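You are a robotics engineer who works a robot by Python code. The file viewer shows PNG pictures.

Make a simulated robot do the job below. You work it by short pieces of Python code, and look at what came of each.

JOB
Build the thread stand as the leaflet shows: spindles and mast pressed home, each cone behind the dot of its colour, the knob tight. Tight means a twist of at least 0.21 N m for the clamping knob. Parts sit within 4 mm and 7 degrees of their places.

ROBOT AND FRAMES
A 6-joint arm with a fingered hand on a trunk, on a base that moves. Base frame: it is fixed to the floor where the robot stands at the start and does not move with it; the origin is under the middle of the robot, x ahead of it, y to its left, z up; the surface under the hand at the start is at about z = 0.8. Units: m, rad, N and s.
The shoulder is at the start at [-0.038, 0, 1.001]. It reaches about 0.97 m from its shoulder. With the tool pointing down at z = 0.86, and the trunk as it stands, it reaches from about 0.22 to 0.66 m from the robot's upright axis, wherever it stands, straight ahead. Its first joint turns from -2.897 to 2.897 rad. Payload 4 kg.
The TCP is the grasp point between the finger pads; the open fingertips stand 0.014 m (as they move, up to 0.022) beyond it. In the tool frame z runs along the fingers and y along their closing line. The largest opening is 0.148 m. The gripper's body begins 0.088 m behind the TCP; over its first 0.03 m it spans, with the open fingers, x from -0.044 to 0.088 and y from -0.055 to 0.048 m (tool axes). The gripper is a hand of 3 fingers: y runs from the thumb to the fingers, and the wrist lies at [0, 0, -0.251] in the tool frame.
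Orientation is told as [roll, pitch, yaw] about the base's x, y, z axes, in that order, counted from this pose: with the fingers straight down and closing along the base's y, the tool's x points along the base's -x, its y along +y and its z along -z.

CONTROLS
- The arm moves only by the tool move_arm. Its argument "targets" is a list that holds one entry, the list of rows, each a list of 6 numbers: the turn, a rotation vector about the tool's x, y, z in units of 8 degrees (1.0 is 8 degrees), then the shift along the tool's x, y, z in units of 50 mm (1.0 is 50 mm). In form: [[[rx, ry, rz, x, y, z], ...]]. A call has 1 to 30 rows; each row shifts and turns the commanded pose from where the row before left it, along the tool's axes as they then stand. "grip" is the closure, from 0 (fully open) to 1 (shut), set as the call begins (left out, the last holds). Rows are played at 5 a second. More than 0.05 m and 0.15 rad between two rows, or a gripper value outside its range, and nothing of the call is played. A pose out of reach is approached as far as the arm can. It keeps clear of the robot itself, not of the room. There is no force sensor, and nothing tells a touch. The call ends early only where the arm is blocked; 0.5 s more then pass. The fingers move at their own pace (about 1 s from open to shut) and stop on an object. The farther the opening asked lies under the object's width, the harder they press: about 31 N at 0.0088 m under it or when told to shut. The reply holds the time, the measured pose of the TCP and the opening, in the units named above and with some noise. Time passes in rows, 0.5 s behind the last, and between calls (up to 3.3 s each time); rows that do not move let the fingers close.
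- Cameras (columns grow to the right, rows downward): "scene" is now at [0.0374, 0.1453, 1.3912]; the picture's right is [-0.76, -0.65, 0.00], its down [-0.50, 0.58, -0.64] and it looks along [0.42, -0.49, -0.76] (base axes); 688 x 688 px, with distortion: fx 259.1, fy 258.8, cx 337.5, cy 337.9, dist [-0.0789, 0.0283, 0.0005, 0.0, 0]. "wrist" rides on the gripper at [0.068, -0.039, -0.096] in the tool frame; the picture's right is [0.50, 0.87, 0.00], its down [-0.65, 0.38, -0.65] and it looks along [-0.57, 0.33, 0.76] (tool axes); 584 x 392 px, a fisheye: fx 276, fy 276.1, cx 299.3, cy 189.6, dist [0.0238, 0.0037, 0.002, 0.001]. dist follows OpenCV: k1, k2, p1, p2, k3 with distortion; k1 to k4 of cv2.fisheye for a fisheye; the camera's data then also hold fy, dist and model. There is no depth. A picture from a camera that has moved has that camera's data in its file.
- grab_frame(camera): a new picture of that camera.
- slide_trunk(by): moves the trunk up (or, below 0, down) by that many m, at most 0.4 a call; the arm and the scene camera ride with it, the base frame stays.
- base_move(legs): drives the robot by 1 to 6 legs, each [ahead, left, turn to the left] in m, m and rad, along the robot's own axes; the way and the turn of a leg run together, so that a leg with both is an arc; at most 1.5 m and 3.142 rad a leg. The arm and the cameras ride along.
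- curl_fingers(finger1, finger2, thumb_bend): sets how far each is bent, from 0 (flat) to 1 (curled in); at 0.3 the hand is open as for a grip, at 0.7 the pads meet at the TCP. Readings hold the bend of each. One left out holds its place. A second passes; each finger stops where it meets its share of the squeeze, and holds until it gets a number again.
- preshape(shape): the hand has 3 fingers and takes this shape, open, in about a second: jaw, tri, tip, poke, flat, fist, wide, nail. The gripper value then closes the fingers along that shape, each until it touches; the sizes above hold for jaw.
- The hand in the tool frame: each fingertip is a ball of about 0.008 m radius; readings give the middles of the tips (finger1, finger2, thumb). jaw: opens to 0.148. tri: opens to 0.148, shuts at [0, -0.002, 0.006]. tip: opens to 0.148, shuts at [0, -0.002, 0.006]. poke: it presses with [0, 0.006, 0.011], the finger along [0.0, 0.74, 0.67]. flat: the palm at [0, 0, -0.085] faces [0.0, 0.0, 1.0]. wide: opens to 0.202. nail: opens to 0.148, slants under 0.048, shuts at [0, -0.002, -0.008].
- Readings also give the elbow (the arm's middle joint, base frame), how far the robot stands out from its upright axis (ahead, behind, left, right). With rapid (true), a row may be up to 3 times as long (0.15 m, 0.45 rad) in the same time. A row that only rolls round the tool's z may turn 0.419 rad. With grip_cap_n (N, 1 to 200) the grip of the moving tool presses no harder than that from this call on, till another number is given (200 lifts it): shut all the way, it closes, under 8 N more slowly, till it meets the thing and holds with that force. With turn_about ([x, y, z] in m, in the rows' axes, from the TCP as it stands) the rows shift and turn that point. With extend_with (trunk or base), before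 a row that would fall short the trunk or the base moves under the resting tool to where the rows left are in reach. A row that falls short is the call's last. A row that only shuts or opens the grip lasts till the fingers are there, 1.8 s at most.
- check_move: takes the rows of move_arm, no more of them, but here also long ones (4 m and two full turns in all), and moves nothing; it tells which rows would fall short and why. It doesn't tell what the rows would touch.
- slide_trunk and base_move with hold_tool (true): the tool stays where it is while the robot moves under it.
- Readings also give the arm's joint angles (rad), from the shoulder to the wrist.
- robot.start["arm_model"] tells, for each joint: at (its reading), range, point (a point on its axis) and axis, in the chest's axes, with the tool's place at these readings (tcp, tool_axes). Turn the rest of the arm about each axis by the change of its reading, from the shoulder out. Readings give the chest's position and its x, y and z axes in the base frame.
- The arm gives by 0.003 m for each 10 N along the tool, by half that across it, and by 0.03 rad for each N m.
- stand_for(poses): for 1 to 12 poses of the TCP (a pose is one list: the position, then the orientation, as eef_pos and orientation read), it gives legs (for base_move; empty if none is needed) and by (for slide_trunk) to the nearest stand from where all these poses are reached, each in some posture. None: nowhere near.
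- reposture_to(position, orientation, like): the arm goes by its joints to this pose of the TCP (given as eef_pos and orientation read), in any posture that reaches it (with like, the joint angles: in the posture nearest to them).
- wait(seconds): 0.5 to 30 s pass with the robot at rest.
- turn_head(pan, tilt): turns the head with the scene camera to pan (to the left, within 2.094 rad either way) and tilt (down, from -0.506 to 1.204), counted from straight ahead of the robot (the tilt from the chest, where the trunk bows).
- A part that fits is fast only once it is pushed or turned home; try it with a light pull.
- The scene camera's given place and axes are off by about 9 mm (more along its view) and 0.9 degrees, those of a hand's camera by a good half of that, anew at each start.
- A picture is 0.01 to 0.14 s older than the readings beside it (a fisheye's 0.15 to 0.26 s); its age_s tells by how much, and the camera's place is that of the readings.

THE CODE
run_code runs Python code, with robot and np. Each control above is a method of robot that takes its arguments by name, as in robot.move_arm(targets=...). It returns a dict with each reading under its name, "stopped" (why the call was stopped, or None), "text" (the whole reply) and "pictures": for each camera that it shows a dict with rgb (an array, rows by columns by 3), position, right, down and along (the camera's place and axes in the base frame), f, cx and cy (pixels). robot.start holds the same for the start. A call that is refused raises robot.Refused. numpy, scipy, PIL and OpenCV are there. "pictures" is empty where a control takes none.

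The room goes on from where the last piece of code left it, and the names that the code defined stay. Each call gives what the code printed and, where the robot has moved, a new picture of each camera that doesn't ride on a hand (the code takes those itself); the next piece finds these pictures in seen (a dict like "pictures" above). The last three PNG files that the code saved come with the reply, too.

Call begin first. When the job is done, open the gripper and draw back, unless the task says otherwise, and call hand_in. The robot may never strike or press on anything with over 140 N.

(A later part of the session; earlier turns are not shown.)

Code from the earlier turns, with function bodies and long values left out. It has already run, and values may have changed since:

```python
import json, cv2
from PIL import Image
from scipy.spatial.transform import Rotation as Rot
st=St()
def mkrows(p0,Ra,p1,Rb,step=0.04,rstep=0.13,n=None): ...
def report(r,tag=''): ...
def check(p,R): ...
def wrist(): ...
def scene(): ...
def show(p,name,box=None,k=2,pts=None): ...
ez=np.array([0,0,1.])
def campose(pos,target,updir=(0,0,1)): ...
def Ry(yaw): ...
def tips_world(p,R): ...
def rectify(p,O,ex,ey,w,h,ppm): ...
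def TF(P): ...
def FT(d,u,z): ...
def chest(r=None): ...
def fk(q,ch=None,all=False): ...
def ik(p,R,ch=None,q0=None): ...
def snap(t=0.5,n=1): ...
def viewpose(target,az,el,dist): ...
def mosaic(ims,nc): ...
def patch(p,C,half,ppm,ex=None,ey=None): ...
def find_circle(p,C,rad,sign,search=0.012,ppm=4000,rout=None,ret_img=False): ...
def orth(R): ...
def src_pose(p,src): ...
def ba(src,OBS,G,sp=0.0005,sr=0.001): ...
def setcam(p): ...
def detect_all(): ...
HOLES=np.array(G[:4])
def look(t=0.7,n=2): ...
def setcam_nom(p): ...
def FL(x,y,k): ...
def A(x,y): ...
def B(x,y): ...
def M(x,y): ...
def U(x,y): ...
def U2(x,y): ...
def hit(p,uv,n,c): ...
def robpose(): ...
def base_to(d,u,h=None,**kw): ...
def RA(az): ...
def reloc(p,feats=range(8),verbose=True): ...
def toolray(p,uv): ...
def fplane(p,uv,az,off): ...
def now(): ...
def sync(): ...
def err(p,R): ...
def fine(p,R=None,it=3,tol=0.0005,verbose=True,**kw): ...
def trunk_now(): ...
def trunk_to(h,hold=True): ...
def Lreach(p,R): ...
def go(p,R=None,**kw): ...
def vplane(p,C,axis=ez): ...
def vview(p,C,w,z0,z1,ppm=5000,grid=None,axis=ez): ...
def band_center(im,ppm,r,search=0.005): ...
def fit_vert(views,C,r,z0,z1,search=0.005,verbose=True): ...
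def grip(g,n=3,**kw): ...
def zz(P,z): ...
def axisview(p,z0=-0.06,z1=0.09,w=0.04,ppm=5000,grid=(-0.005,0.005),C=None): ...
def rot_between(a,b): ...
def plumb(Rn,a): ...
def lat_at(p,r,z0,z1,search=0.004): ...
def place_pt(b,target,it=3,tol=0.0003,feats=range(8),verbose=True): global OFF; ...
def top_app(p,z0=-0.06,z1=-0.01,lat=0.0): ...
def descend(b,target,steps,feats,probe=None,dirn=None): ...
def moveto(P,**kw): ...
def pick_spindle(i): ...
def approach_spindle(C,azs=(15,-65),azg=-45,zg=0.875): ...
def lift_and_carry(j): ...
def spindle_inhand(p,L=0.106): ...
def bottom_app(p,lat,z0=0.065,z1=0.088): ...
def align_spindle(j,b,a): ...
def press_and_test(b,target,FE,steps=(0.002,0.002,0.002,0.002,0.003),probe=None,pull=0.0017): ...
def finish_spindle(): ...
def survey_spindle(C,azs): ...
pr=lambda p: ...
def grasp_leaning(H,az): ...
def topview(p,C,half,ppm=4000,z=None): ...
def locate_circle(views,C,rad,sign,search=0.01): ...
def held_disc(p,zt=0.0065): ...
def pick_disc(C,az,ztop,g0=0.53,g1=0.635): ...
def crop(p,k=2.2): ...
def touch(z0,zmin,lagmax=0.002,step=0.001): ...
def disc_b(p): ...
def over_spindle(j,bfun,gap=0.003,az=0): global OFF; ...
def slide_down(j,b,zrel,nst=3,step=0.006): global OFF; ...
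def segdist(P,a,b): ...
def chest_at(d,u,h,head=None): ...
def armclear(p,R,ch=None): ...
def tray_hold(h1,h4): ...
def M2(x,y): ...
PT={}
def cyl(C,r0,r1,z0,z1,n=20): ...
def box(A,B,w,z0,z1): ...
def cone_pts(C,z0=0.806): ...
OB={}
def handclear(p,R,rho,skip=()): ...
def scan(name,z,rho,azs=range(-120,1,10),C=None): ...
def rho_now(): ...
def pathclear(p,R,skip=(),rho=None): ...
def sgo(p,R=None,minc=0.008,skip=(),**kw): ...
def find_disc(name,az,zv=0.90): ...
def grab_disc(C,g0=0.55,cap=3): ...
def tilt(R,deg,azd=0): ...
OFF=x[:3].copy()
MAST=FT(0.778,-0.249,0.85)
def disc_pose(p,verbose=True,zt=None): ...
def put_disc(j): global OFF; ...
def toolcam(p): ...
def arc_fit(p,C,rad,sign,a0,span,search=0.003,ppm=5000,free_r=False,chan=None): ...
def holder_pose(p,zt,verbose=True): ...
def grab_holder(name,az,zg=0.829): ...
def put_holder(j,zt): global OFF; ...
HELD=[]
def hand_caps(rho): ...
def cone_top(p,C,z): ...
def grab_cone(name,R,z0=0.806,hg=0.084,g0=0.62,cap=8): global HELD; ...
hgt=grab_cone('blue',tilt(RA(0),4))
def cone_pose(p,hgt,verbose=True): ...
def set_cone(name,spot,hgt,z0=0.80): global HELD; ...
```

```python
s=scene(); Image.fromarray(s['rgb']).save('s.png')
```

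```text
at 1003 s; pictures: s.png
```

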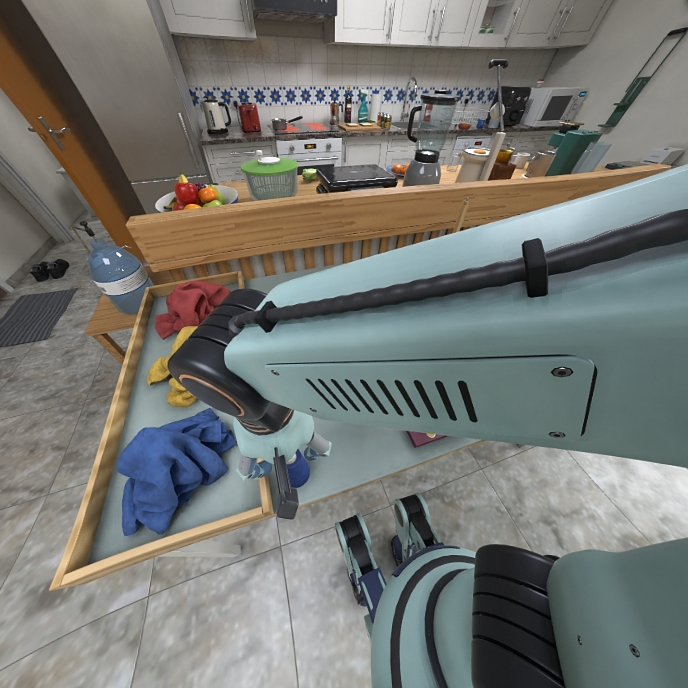

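```python
for nm in ('yellow','green','red'):
    print(nm,TF(PT[nm]))
    scan(nm,0.806+0.084+0.006,0.036,azs=range(-120,61,15))
for (d,u) in [(0.118,-0.03),(0.118,-0.06)]:
    for az in (-90,-60,-30,0):
        R=tilt(RA(az),4,-5)
        print(d,u,az,armclear(zz(PT['yellow'],0.896),R,chest_at(d,u,-0.03)),armclear(zz(PT['yellow'],1.02),R,chest_at(d,u,-0.03)))
print(st.r['joint angles'], np.round(TF(st.R[:,0]),3), np.round(TF(st.R[:,2]),3))
```

```text
yellow [ 0.7749 -0.0858  0.9191]
yellow [(-120, 0.0435, 'hM'), (-105, 0.0406, 'hM'), (-90, 0.0394, 'hM'), (-75, 0.0398, 'hM'), (-60, 0.0418, 'hM'), (-45, 0.0457, 'hM'), (-30, 0.051, 'hM'), (-15, 0.0481, 'hM'), (0, 0.0435, 'hM'), (15, 0.0406, 'hM'), (30, 0.0394, 'hM'), (45, 0.0398, 'hM'), (60, 0.0418, 'hM')]
green [ 0.6295 -0.2104  0.9184]
green [(-120, 0.0497, 'hR2'), (-105, 0.0555, 'hR2'), (-90, 0.0551, 'hR2'), (-75, 0.0494, 'hR2'), (-60, 0.0453, 'hR2'), (-45, 0.0432, 'hR2'), (-30, 0.0433, 'hR2'), (-15, 0.0456, 'hR2'), (0, 0.0497, 'hR2'), (15, 0.0555, 'hR2'), (30, 0.0551, 'hR2'), (45, 0.0494, 'hR2'), (60, 0.0453, 'hR2')]
red [ 0.5246 -0.0506  0.9204]
red [(-120, 0.0786, 'rim'), (-105, 0.0766, 'rim'), (-90, 0.0749, 'rim'), (-75, 0.074, 'rim'), (-60, 0.0737, 'rim'), (-45, 0.0739, 'rim'), (-30, 0.0746, 'rim'), (-15, 0.0761, 'rim'), (0, 0.0786, 'rim'), (15, 0.0766, 'rim'), (30, 0.0749, 'rim'), (45, 0.074, 'rim'), (60, 0.0737, 'rim')]
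0.118 -0.03 -90 ('L 0.700 e 0.0000 clear 0.084', array([0.08, 0.76, 0.  , 0.73, 0.02, 1.38, 0.44])) ('L 0.724 e 0.0109 clear 0.073', array([0.09, 0.84, 0.  , 0.21, 0.02, 1.77, 0.44]))
0.118 -0.03 -60 ('L 0.700 e 0.0000 clear 0.084', array([ 0.08,  0.76,  0.  ,  0.73,  0.02,  1.38, -0.08])) ('L 0.724 e 0.0109 clear 0.073', array([ 0.09,  0.84,  0.  ,  0.21,  0.02,  1.77, -0.08]))
0.118 -0.03 -30 ('L 0.700 e 0.0000 clear 0.084', array([ 0.08,  0.76,  0.  ,  0.73,  0.02,  1.38, -0.61])) ('L 0.724 e 0.0109 clear 0.073', array([ 0.09,  0.84,  0.  ,  0.21,  0.02,  1.77, -0.6 ]))
0.118 -0.03 0 ('L 0.700 e 0.0000 clear 0.084', array([ 0.08,  0.76,  0.  ,  0.73,  0.02,  1.38, -1.13])) ('L 0.724 e 0.0109 clear 0.073', array([ 0.09,  0.84,  0.  ,  0.21,  0.02,  1.77, -1.13]))
0.118 -0.06 -90 ('L 0.698 e 0.0000 clear 0.088', array([0.04, 0.75, 0.  , 0.75, 0.  , 1.37, 0.49])) ('L 0.724 e 0.0099 clear 0.076', array([0.04, 0.84, 0.  , 0.21, 0.  , 1.78, 0.49]))
0.118 -0.06 -60 ('L 0.698 e 0.0000 clear 0.088', array([ 0.04,  0.75,  0.  ,  0.75,  0.  ,  1.37, -0.04])) ('L 0.724 e 0.0099 clear 0.076', array([ 0.04,  0.84,  0.  ,  0.21,  0.  ,  1.78, -0.04]))
0.118 -0.06 -30 ('L 0.698 e 0.0000 clear 0.088', array([ 0.04,  0.75,  0.  ,  0.75,  0.  ,  1.37, -0.56])) ('L 0.724 e 0.0099 clear 0.076', array([ 0.04,  0.84,  0.  ,  0.21,  0.  ,  1.78, -0.56]))
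0.118 -0.06 0 ('L 0.698 e 0.0000 clear 0.088', array([ 0.04,  0.75,  0.  ,  0.75,  0.  ,  1.37, -1.08])) ('L 0.724 e 0.0099 clear 0.076', array([ 0.04,  0.84,  0.  ,  0.21,  0.  ,  1.78, -1.08]))
[-0.806, -0.215, 0.0, 2.168, -0.241, 1.002, -0.136] [-0.867  0.494 -0.063] [ 0.074  0.002 -0.997]
at 1003 s; pictures: none, as the robot has not moved
```

```python
sgo(zz(st.p,1.03))
sgo(FT(0.30,0.36,1.03))
base_to(0.115,-0.03)
Ry_=tilt(RA(0),4,-5)
sgo(FT(0.55,0.0,1.03),Ry_)
sgo(FT(0.70,-0.07,0.99),Ry_)
p=look(); s=scene()
Image.fromarray(p['rgb'][::-1,::-1]).save('w.png')
print(st.r['joint angles'],robpose())
```

```text
base (array([ 0.1161, -0.0304]), -0.396) stop None t 1007.8 tcp [0.4171 0.1149 1.0299]
[0.066, 0.428, 0.0, 1.07, 0.014, 1.363, -1.112] (array([ 0.1162, -0.0307]), -0.396)
at 1012 s; pictures: scene, w.png
```

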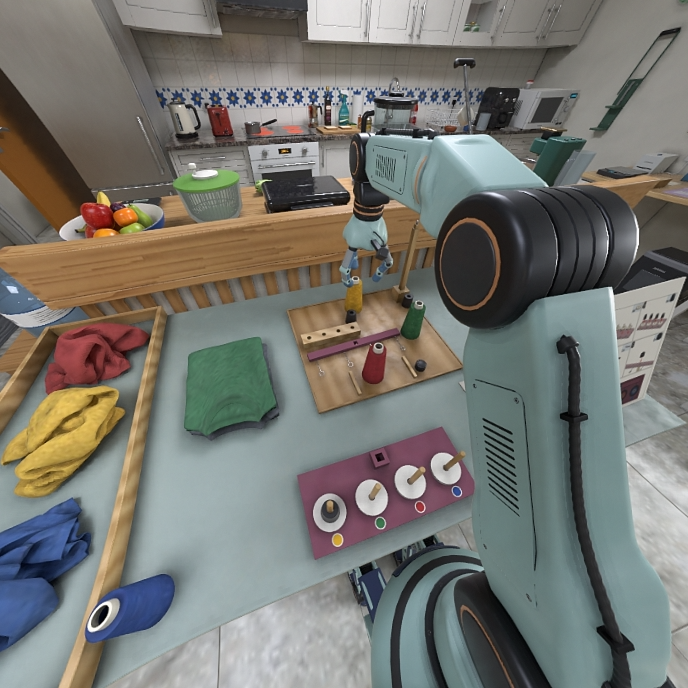

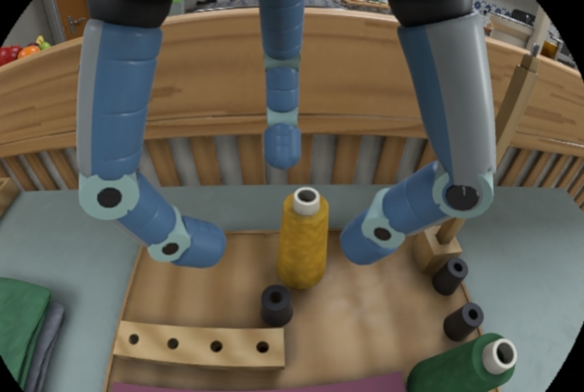

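```python
hgt=grab_cone('yellow',Ry_); print(hgt)
```

```text
grip 0.62 open 0.0575 tips [ 29.5  17.8   5.  -31.3  18.4   4.5   0.2 -35.3   5.4] stop None
  neck [ 0.7751 -0.0868  0.918 ] 7.54 0.06 rim [ 0.7751 -0.0868  0.918 ] 10.48
  neck [ 0.777  -0.0866  0.918 ] 7.75 0.05 rim [ 0.777  -0.0866  0.918 ] 10.74
grip 1.0 open 0.0344 tips [ 23.   13.6   5.8 -21.9  13.4   6.8  -0.2 -24.    5.7] stop None
  neck [ 0.7747 -0.0864  0.9309] 7.67 0.04 rim [ 0.7747 -0.0864  0.9309] 10.59
0.0344 [[0.023, 0.0136, 0.0058], [-0.0219, 0.0134, 0.0068], [-0.0002, -0.024, 0.0057]]
0.09049731745715017
at 1022 s; pictures: scene, g.png
```

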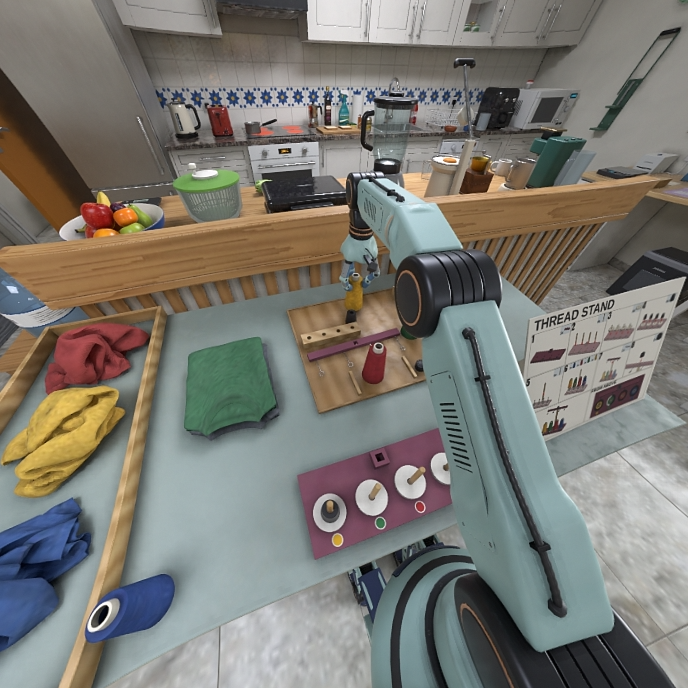

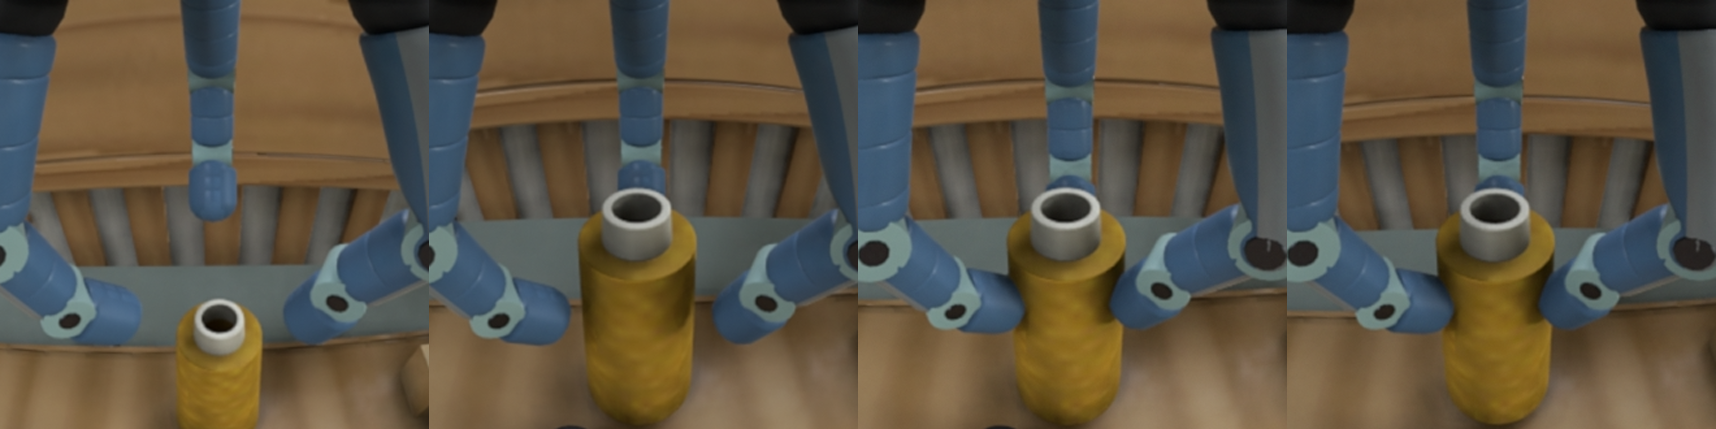

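```python
def Rzw(deg): return Rot.from_euler('z',np.radians(deg)).as_matrix()
sgo(zz(st.p,0.95),step=0.015,minc=0.003)
sgo(FT(0.68,-0.03,1.02),step=0.03)
sgo(FT(0.45,0.2,1.03),Rzw(30)@st.R)
spot=FT(0.245,0.245,0.8)
Rs=Rzw(20)@st.R
print(armclear(zz(spot,0.89),Rs),armclear(zz(spot,1.03),Rs))
sgo(zz(spot,1.03),Rs)
set_cone('yellow',spot,hgt)
```

```text
('L 0.348 e 0.0000 clear 0.048', array([-1.17, -0.13,  0.  ,  2.35, -0.31,  0.8 , -0.55])) ('L 0.434 e 0.0000 clear 0.130', array([-1.27, -0.29,  0.  ,  2.07, -0.24,  1.24, -0.59]))
  cone top-tcp [-2.  1.] r 7.62 foot-tcp [-0.7 -0.1] fit 0.06
  lean 0.9
  lag 0.9
grip 0.6 open 0.0587 tips [ 32.9  19.1   5.7 -31.8  18.3   5.6   0.3 -38.    6. ] stop None
  neck [0.245 0.249 0.912] 7.71 0.08 rim [0.245  0.2485 0.912 ] 10.95
at 1036 s; pictures: scene, m.png
```

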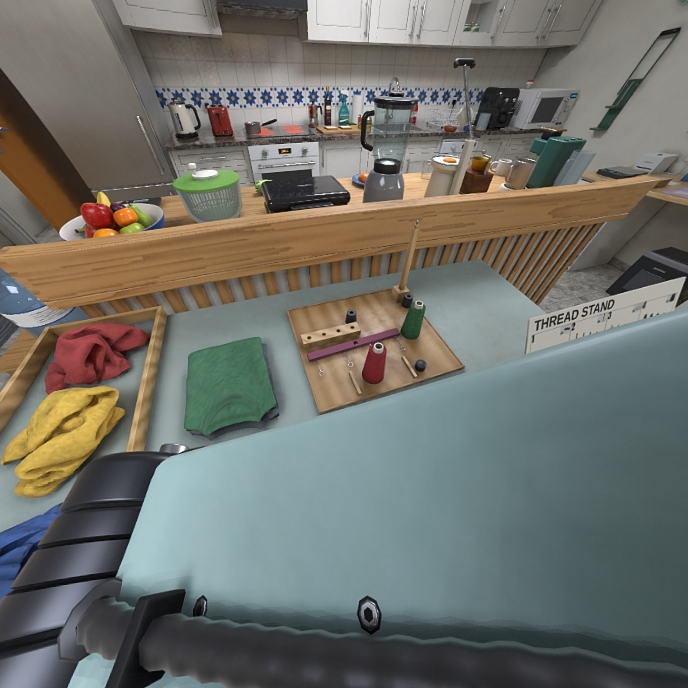

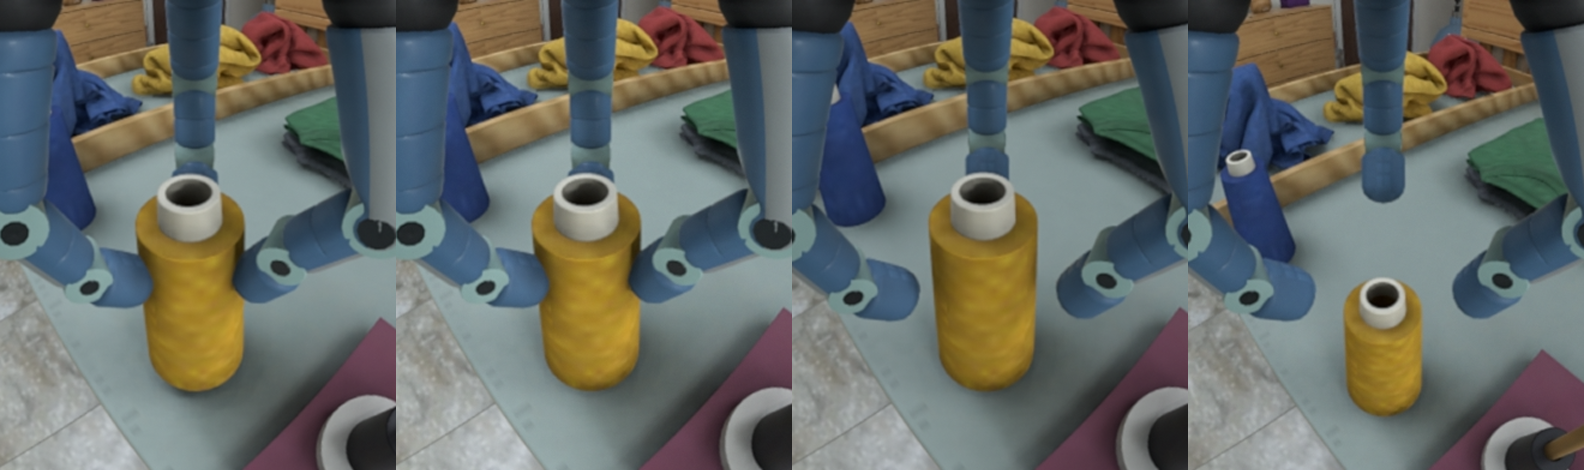

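```python
sgo(zz(st.p,1.02))
sgo(FT(0.45,0.1,1.02),RA(10))
sgo(zz(PT['red'],0.99),RA(0))
hgt=grab_cone('red',RA(0)); print(hgt)
```

```text
grip 0.62 open 0.0558 tips [ 31.5  17.3   5.8 -31.   18.5   5.9   0.1 -35.7   5.6] stop None
  neck [ 0.5243 -0.0507  0.918 ] 7.56 0.05 rim [ 0.5242 -0.0507  0.918 ] 10.56
  neck [ 0.5244 -0.0503  0.918 ] 7.61 0.06 rim [ 0.5243 -0.0503  0.918 ] 10.56
grip 1.0 open 0.0358 tips [ 22.3  11.7   5.7 -22.7  12.4   6.5   0.1 -26.2   6.4] stop None
  neck [ 0.5259 -0.051   0.9312] 7.64 0.06 rim [ 0.5258 -0.0511  0.9312] 10.54
0.0359 [[0.0229, 0.0125, 0.0055], [-0.0223, 0.0127, 0.0067], [0.0001, -0.0262, 0.0064]]
0.08870773684167566
at 1050 s; pictures: scene, g.png
```

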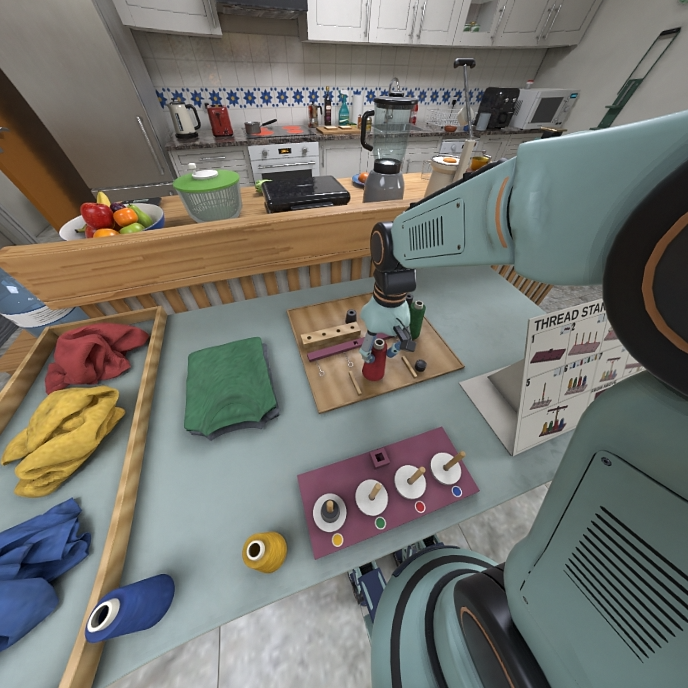

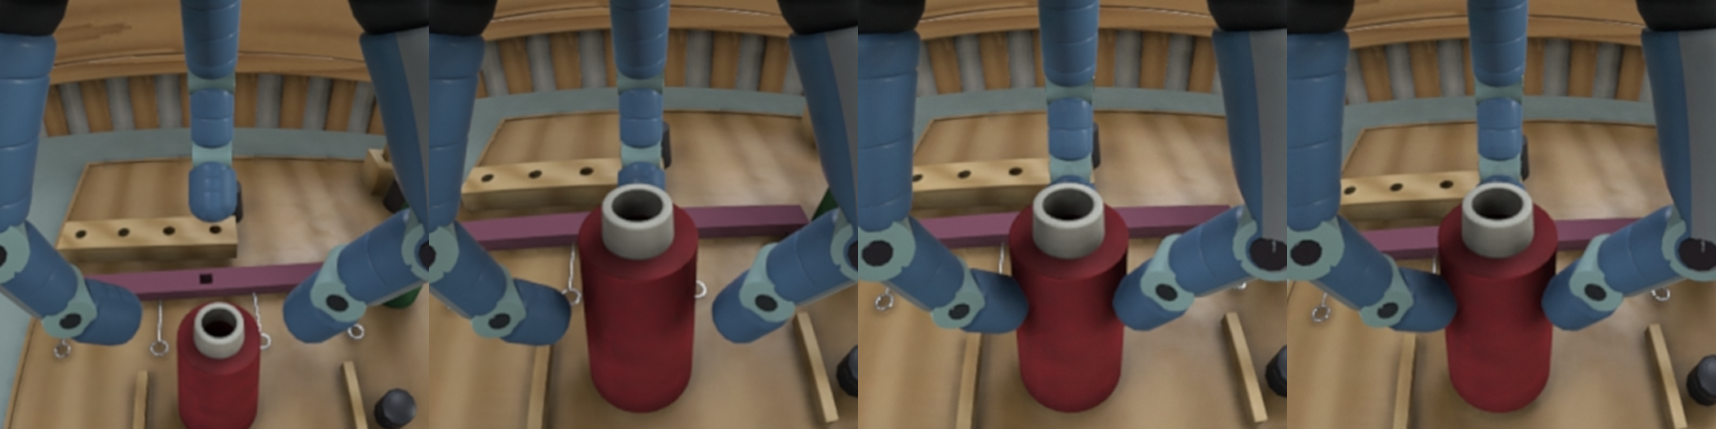

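```python
sgo(zz(st.p,0.96),step=0.02,minc=0.003)
sgo(FT(0.50,0.02,1.03),step=0.03)
sgo(FT(0.42,0.24,1.03),Rzw(30)@st.R)
spot=FT(0.24,0.335,0.8)
Rs=RA(0)
print(armclear(zz(spot,0.89),Rs),armclear(zz(spot,1.03),Rs),[(a,handclear(zz(spot,0.889),RA(a),0.037)) for a in (0,15,30,45,60)])
sgo(zz(spot,1.03),RA(30))
set_cone('red',spot,hgt)
```

```text
('L 0.434 e 0.0000 clear 0.137', array([-1.26,  0.11,  0.  ,  2.07, -0.25,  0.91,  0.36])) ('L 0.506 e 0.0000 clear 0.137', array([-1.33, -0.02,  0.  ,  1.81, -0.21,  1.31,  0.33])) [(0, (0.0201, 'blue')), (15, (0.0111, 'yellow')), (30, (0.0054, 'yellow')), (45, (0.0076, 'yellow')), (60, (0.0166, 'yellow'))]
Traceback (most recent call last):
  File "code110", line 8, in <module>
    set_cone('red',spot,hgt)
    ~~~~~~~~^^^^^^^^^^^^^^^^
  File "code100", line 12, in set_cone
    sgo(zz(spot,1.03)); sgo(zz(spot,z0+hgt+0.012),step=0.025,minc=0.004)
                        ~~~^^^^^^^^^^^^^^^^^^^^^^^^^^^^^^^^^^^^^^^^^^^^^
  File "code84", line 14, in sgo
    return go(p,R,**kw)
  File "code31", line 20, in go
    if not tx.startswith('every'): raise RuntimeError(tx)
                                   ^^^^^^^^^^^^^^^^^^^^^^
RuntimeError: would fall short: row 3, 4 (row 3: the arm would meet the robot's body; short by 0.022 m and 0.0 rad; the last pose is in reach with the trunk moved by -0.05 m; with extend_with the robot looks for a place from which the rows are in reach)
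fingertips at the last pose, as now bent (base frame): [[0.335, 0.238, 0.894], [0.376, 0.221, 0.894], [0.341, 0.194, 0.895]]
at 1056 s; pictures: scene
```

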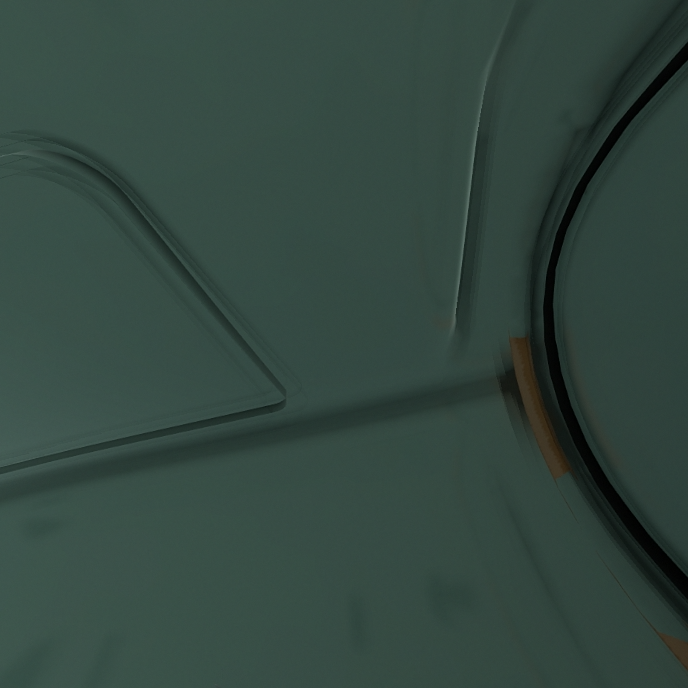

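```python
sgo(FT(0.36,0.24,1.03),RA(0))
base_to(0.02,0.06)
spot=FT(0.24,0.335,0.8)
sgo(zz(spot,1.03),RA(0))
set_cone('red',spot,hgt)
```

```text
base (array([0.0186, 0.0582]), -0.395) stop None t 1058.7 tcp [0.2624 0.3329 1.0293]
  cone top-tcp [1.4 1.1] r 7.61 foot-tcp [ 0.9 -0.1] fit 0.07
  lean 0.7
  lag 1.6
grip 0.6 open 0.0601 tips [ 32.2  19.1   6.1 -33.   19.5   6.2   0.  -38.4   5.1] stop None
  neck [0.2427 0.3354 0.912 ] 7.63 0.06 rim [0.2424 0.3352 0.912 ] 10.77
at 1068 s; pictures: scene, m.png
```

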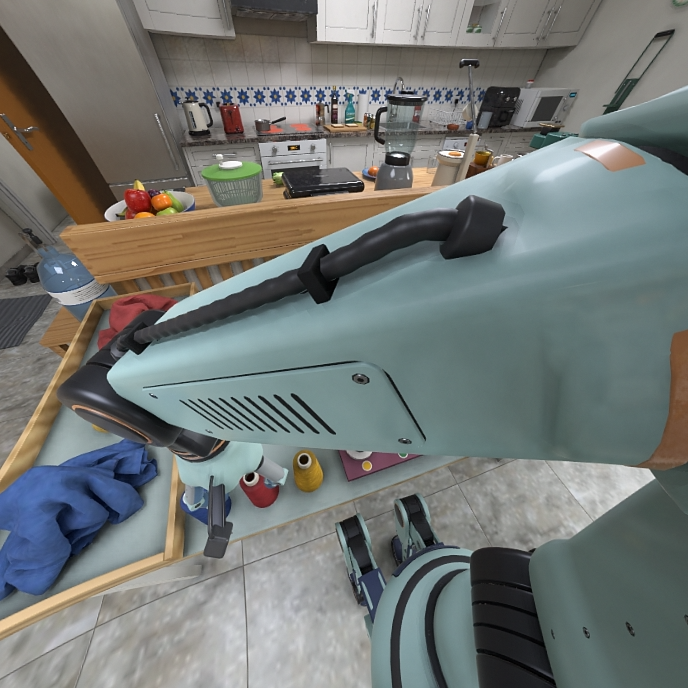

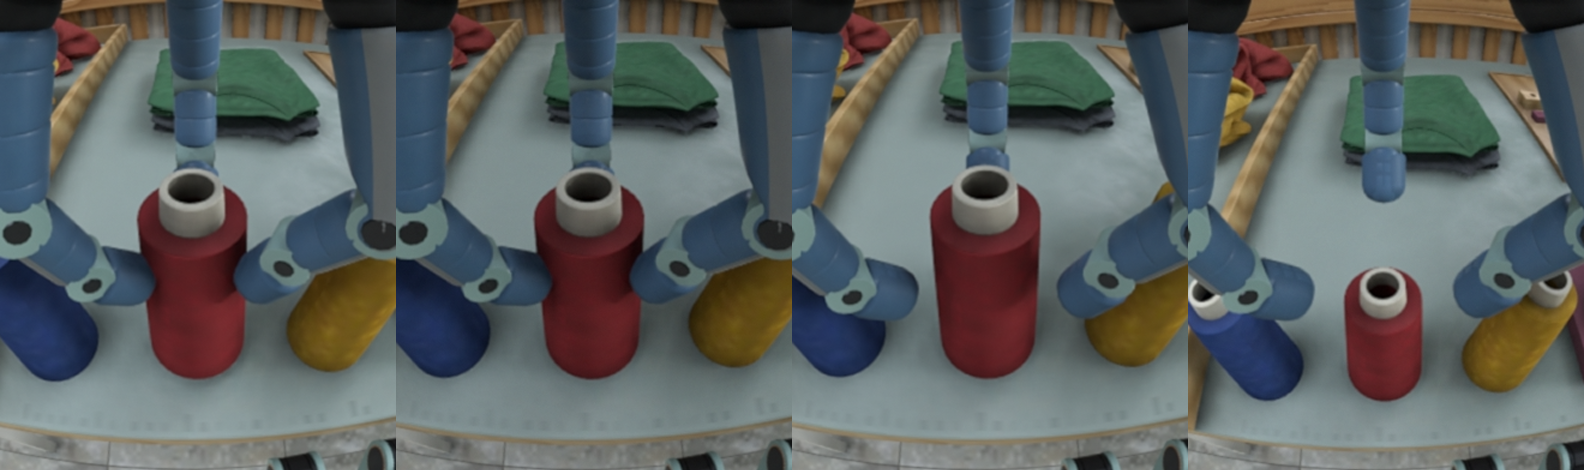

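```python
sgo(zz(st.p,1.03))
sgo(FT(0.36,0.2,1.03))
for z in (0.896,1.02): print(armclear(zz(PT['green'],z),RA(-15),chest_at(0.09,-0.02,-0.03)))
base_to(0.09,-0.02)
sgo(FT(0.58,-0.05,1.02),RA(-15))
sgo(zz(PT['green'],0.98),RA(-15))
hgt=grab_cone('green',RA(-15)); print(hgt)
```

```text
('L 0.631 e 0.0000 clear 0.121', array([ 0.34,  0.5 ,  0.  ,  1.24,  0.08,  1.21, -1.15]))
('L 0.676 e 0.0000 clear 0.140', array([ 0.36,  0.46,  0.  ,  0.94,  0.07,  1.54, -1.14]))
base (array([ 0.0915, -0.0191]), -0.406) stop None t 1072.2 tcp [0.4323 0.1185 1.0305]
grip 0.62 open 0.0559 tips [ 30.5  18.1   5.5 -31.   17.4   5.2  -0.2 -36.    6.2] stop None
  neck [ 0.629  -0.2112  0.918 ] 7.49 0.04 rim [ 0.6289 -0.2112  0.918 ] 10.4
  neck [ 0.631  -0.2107  0.918 ] 7.7 0.05 rim [ 0.631  -0.2108  0.918 ] 10.62
grip 1.0 open 0.035 tips [ 22.1  15.    6.7 -23.3  14.3   5.7   0.2 -24.5   6.1] stop None
  neck [ 0.6315 -0.2107  0.9299] 7.56 0.11 rim [ 0.6315 -0.2107  0.9299] 10.47
0.0349 [[0.0221, 0.0131, 0.0068], [-0.0232, 0.0132, 0.0048], [0.0002, -0.0245, 0.0061]]
0.08937018157049148
at 1085 s; pictures: scene, g.png
```

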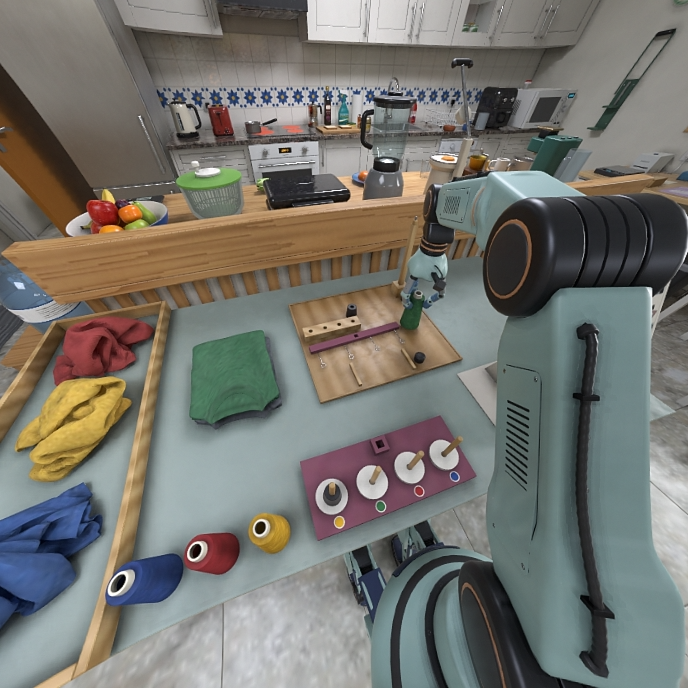

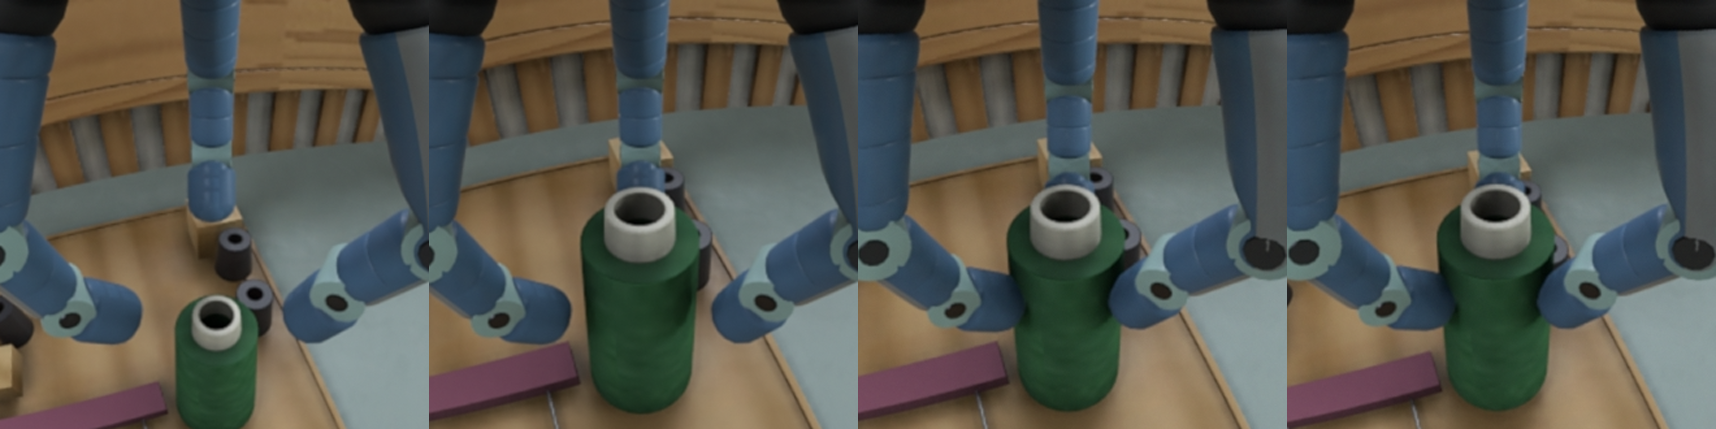

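```python
sgo(zz(st.p,0.95),step=0.02,minc=0.003)
sgo(FT(0.58,-0.08,1.03),step=0.03)
sgo(FT(0.44,0.2,1.03),RA(0))
base_to(0.03,0.10)
spot=FT(0.335,0.40,0.8)
print([(a,handclear(zz(spot,0.889),RA(a),0.037)) for a in (0,15,30,45,60,75,90)])
```

```text
base (array([0.0356, 0.0983]), -0.387) stop None t 1092.0 tcp [0.3734 0.3255 1.0295]
[(0, (0.0394, 'red')), (15, (0.0333, 'blue')), (30, (0.0235, 'blue')), (45, (0.0194, 'blue')), (60, (0.0224, 'blue')), (75, (0.0313, 'blue')), (90, (0.0309, 'red'))]
at 1092 s; pictures: scene
```

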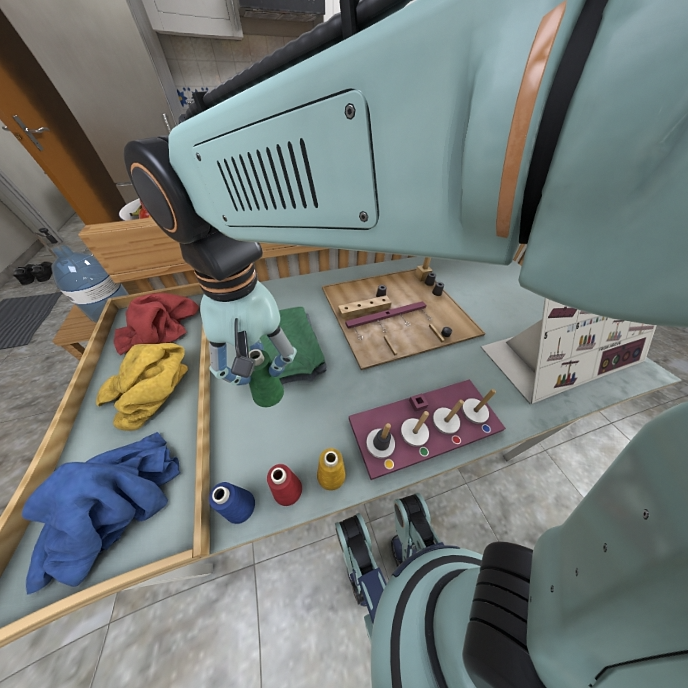

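```python
set_cone('green',spot,hgt)
sgo(zz(st.p,1.02))
sgo(FT(0.42,0.15,1.02),RA(0))
base_to(0.112,-0.03)
sgo(FT(0.66,-0.06,0.95),RA(0))
p=look(); Image.fromarray(p['rgb'][::-1,::-1]).save('w.png')
scan('hM',0.835,0.027,azs=range(-120,1,15))
print(armclear(zz(PT['hM'],0.835),RA(0)))
```

```text
cone top-tcp [1.7 0.7] r 7.49 foot-tcp [0.8 2.1] fit 0.08
  lean 0.8
  lag 1.5
grip 0.6 open 0.0601 tips [ 33.6  18.6   5.9 -33.5  18.2   5.7  -0.6 -38.1   5.6] stop None
  neck [0.3357 0.4004 0.912 ] 7.48 0.06 rim [0.3353 0.4003 0.912 ] 10.46
base (array([ 0.1052, -0.0326]), -0.397) stop None t 1106.5 tcp [0.4967 0.0158 1.0182]
hM [(-120, 0.0032, 'rack'), (-105, -0.0022, 'rack'), (-90, -0.0054, 'rack'), (-75, -0.0057, 'rack'), (-60, -0.0056, 'rack'), (-45, -0.005, 'rack'), (-30, -0.0034, 'rack'), (-15, 0.0028, 'rack'), (0, 0.0032, 'rack')]
('L 0.662 e 0.0000 clear 0.099', array([ 0.04,  0.68,  0.  ,  1.04,  0.01,  1.21, -1.1 ]))
at 1109 s; pictures: scene, m.png, w.png
```

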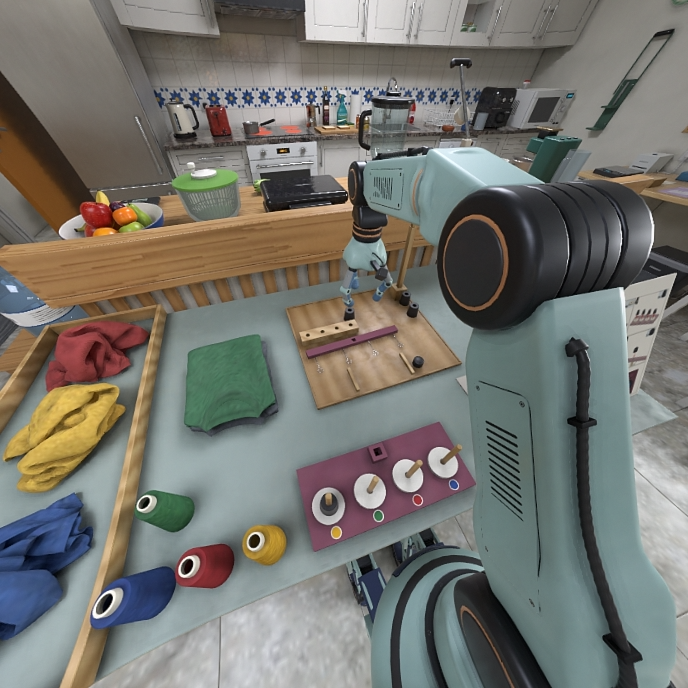

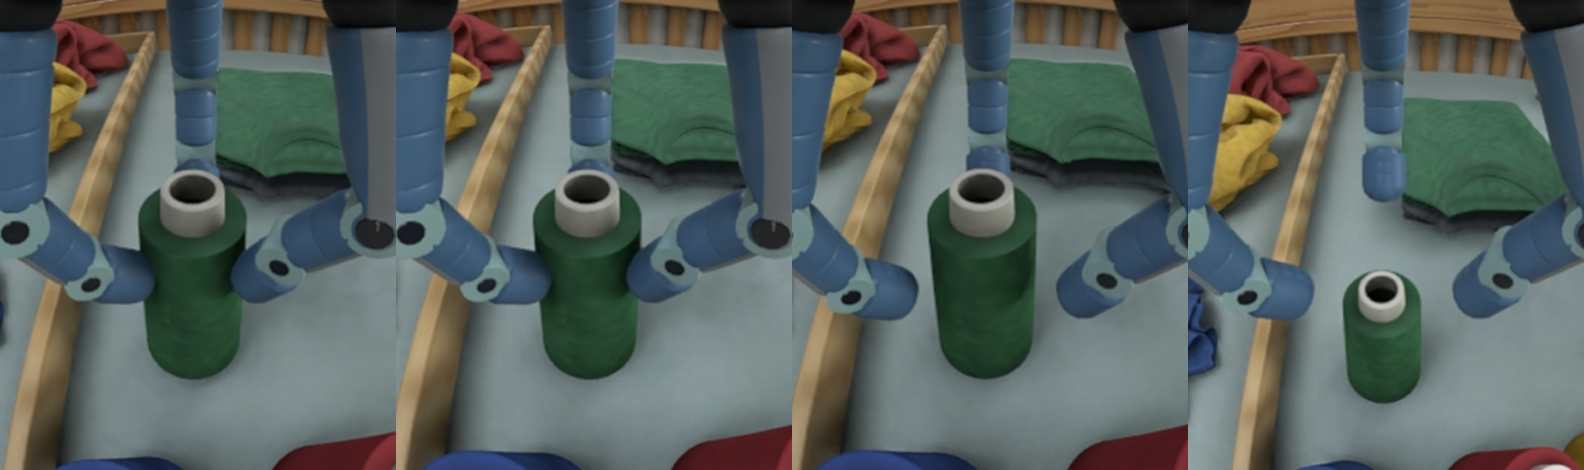

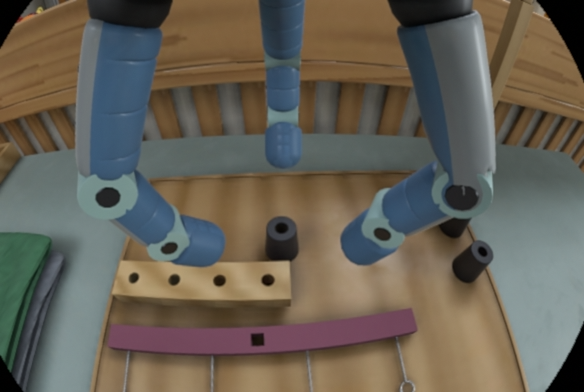

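```python
scan('hM',0.835,0.027,azs=range(-14,3,2))
zt=grab_holder('hM',-7); print(zt)
```

```text
hM [(-14, 0.0033, 'rack'), (-12, 0.0041, 'rack'), (-10, 0.005, 'rack'), (-8, 0.0059, 'rack'), (-6, 0.0057, 'rack'), (-4, 0.0049, 'rack'), (-2, 0.0041, 'rack'), (0, 0.0032, 'rack'), (2, 0.0024, 'rack')]
grip 0.73 open 0.0397 tips [ 24.9  13.7   6.1 -25.4  13.9   6.1  -0.3 -28.3   6.1] stop None
[ 0.718  -0.0604  0.8425] 5.244768278122338e-05 0.005929134089998231
top [ 1.19 -0.25 -9.24] hole r 5.89 rim [ 1.03 -0.01 -9.24] 13.06 bottom [ 1.21  4.11 26.76] 0.55
top [-0.24  0.32 -9.24] hole r 5.89 rim [-0.39  0.55 -9.24] 13.15 bottom [-0.15  5.15 26.76] 0.55
grip 1.0 open 0.0233 tips [ 17.4   8.9   6.7 -16.4   9.8   6.1   0.6 -19.    5.7] stop None
top [ 0.48 -0.91 -9.24] hole r 5.93 rim [ 0.41 -0.65 -9.24] 13.14 bottom [-2.47  2.51 26.76] 0.56
0.0222 [[0.0174, 0.0089, 0.0067], [-0.0164, 0.0098, 0.0061], [0.0006, -0.019, 0.0057]]
top [ 0.97 -0.83 -9.24] hole r 5.9 rim [ 0.88 -0.73 -9.24] 13.08 bottom [ 1.3  -1.06 26.76] 0.04
-0.009238831992811392
at 1121 s; pictures: scene, g.png
```

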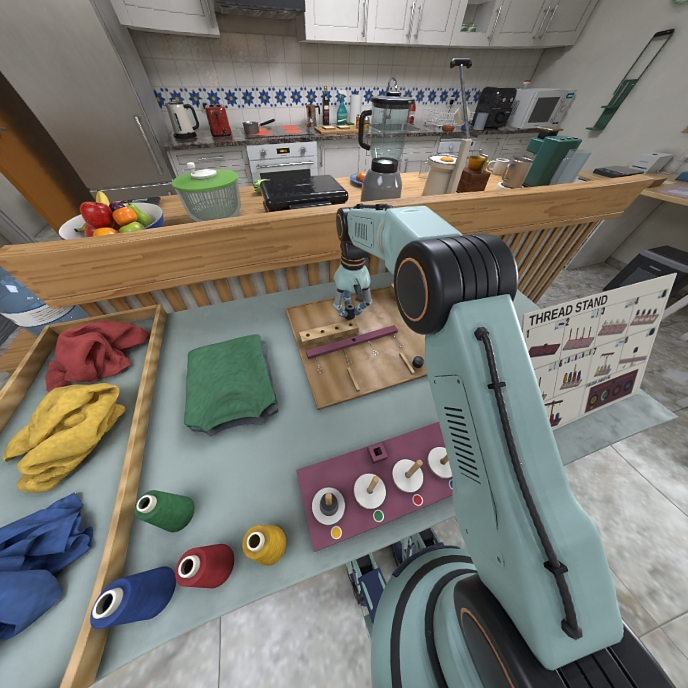

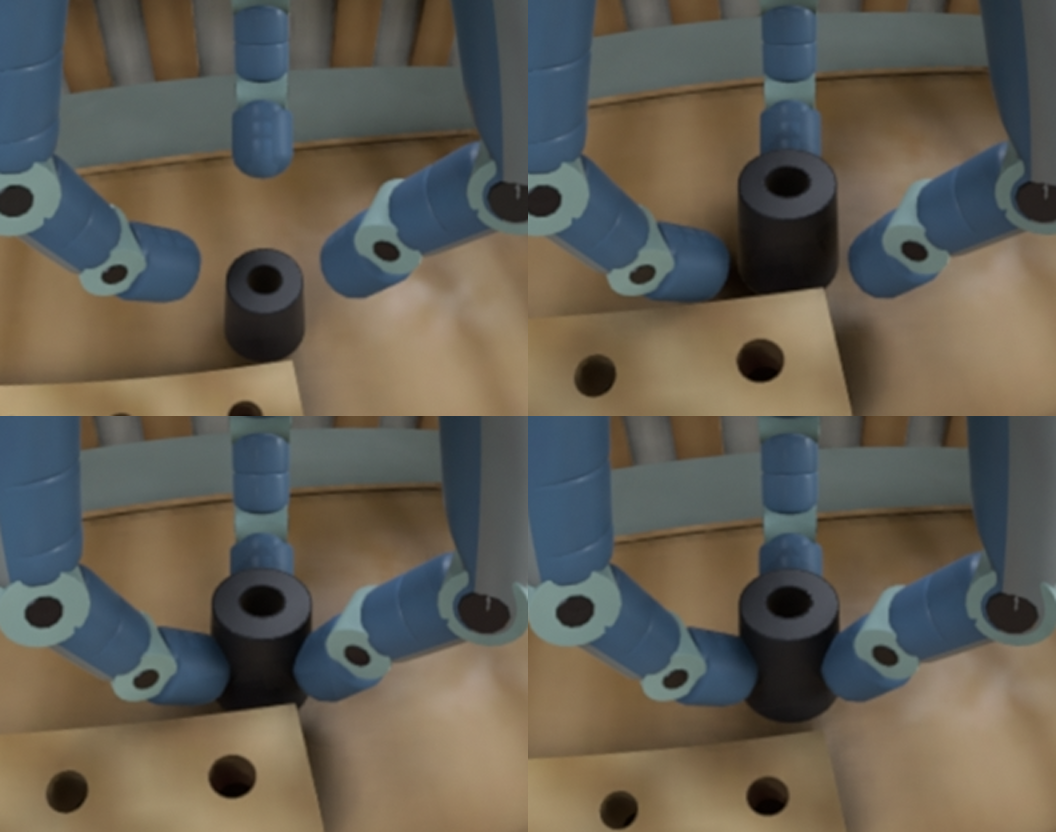

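```python
sgo(zz(st.p,0.90),step=0.02,minc=0.0)
sgo(FT(0.50,0.0,0.985),RA(0))
base_to(0.015,-0.01)
put_holder(1,zt)
```

```text
base (array([ 0.0128, -0.0083]), -0.405) stop None t 1125.1 tcp [0.4074 0.0237 0.9842]
top [ 1.11 -0.94 -9.24] hole r 5.81 rim [ 1.04 -0.8  -9.24] 13.26 bottom [ 1.12 -0.91 26.76] 0.05
 e [ 1.28 -0.68  6.83]
 e [-0.54 -0.2  -0.9 ]
top [ 1.06 -0.88 -9.24] hole r 5.82 rim [ 0.99 -0.75 -9.24] 13.26 bottom [ 1.13 -0.94 26.76] 0.07
  e [-0.8 -0.1 68.5] True
  e [-0.7 -0.1 45.5] True
  e [-0.1  0.8 24. ] True
  end e [-0.3  0.4  0.2] lag [ 0.9 -0.5  0.4] True
grip 0.7 open 0.0446 tips [ 26.4  15.2   6.3 -25.6  14.7   6.6   0.6 -30.7   6.1] stop None
at 1142 s; pictures: scene, m.png
```

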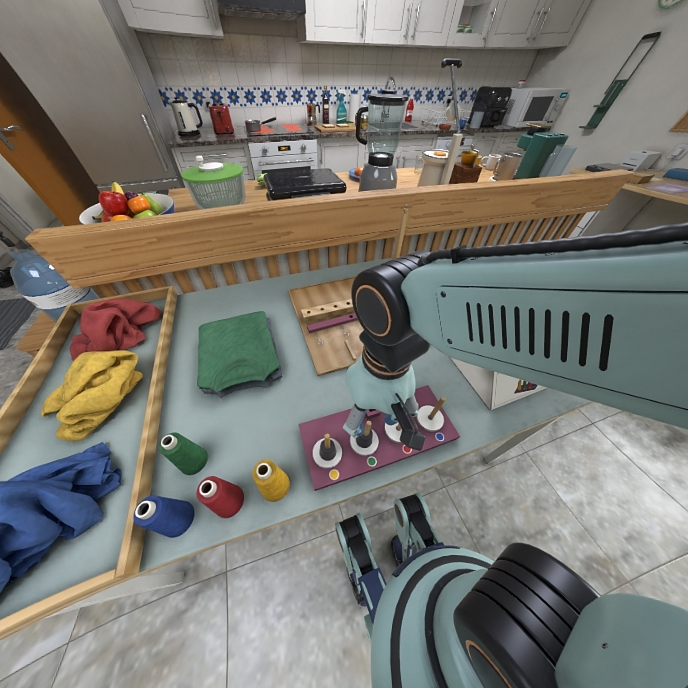

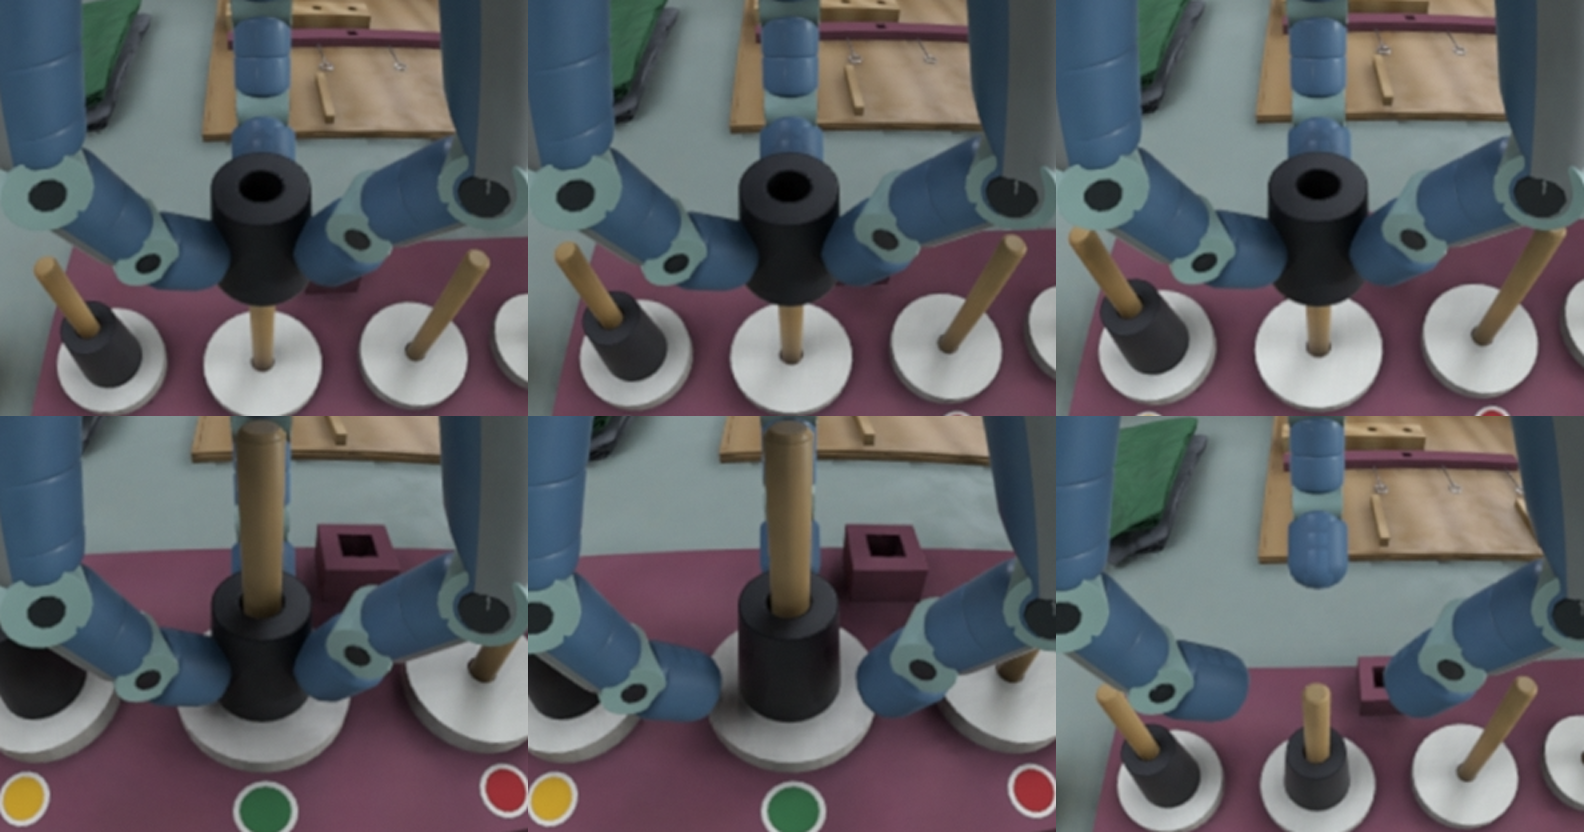

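```python
sgo(zz(st.p,0.985),minc=0.0)
sgo(FT(0.42,-0.02,0.985),RA(-15))
base_to(0.115,-0.04)
print(armclear(zz(PT['hR2'],0.835),RA(-15)))
sgo(FT(0.63,-0.2,0.93),RA(-15))
p=look(); Image.fromarray(p['rgb'][::-1,::-1]).save('w.png')
scan('hR2',0.835,0.027,azs=range(-120,61,10))
for nm in ('hR1','hR2'):
    o=find_circle(p,zz(PT[nm],0.8425),0.0056,-1,search=0.008); print(nm,TF(o['P']),o['rms'],o['r'])
print(TF(MAST))
```

```text
base (array([ 0.1198, -0.0347]), -0.394) stop None t 1145.5 tcp [ 0.5271 -0.0491  0.9853]
('L 0.647 e 0.0000 clear 0.090', array([ 0.37,  0.65,  0.  ,  1.14,  0.08,  1.16, -1.18]))
hR2 [(-120, -0.0079, 'hR1'), (-110, -0.0055, 'hR1'), (-100, -0.0001, 'hR1'), (-90, 0.0066, 'hR1'), (-80, 0.0111, 'rim'), (-70, 0.0111, 'rim'), (-60, 0.0114, 'rim'), (-50, 0.012, 'rim'), (-40, 0.0102, 'hR1'), (-30, 0.0033, 'hR1'), (-20, -0.003, 'hR1'), (-10, -0.007, 'hR1'), (0, -0.0079, 'hR1'), (10, -0.0055, 'hR1'), (20, -0.0001, 'hR1'), (30, 0.0066, 'hR1'), (40, 0.0111, 'rim'), (50, 0.0111, 'rim'), (60, 0.0114, 'rim')]
hR1 [ 0.7424 -0.2585  0.8425] 7.684045085773247e-05 0.00564314147082452
hR2 [ 0.686  -0.2559  0.8425] 7.15886345716589e-05 0.005828782111120378
[ 0.778 -0.249  0.85 ]
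at 1148 s; pictures: scene, w.png
```

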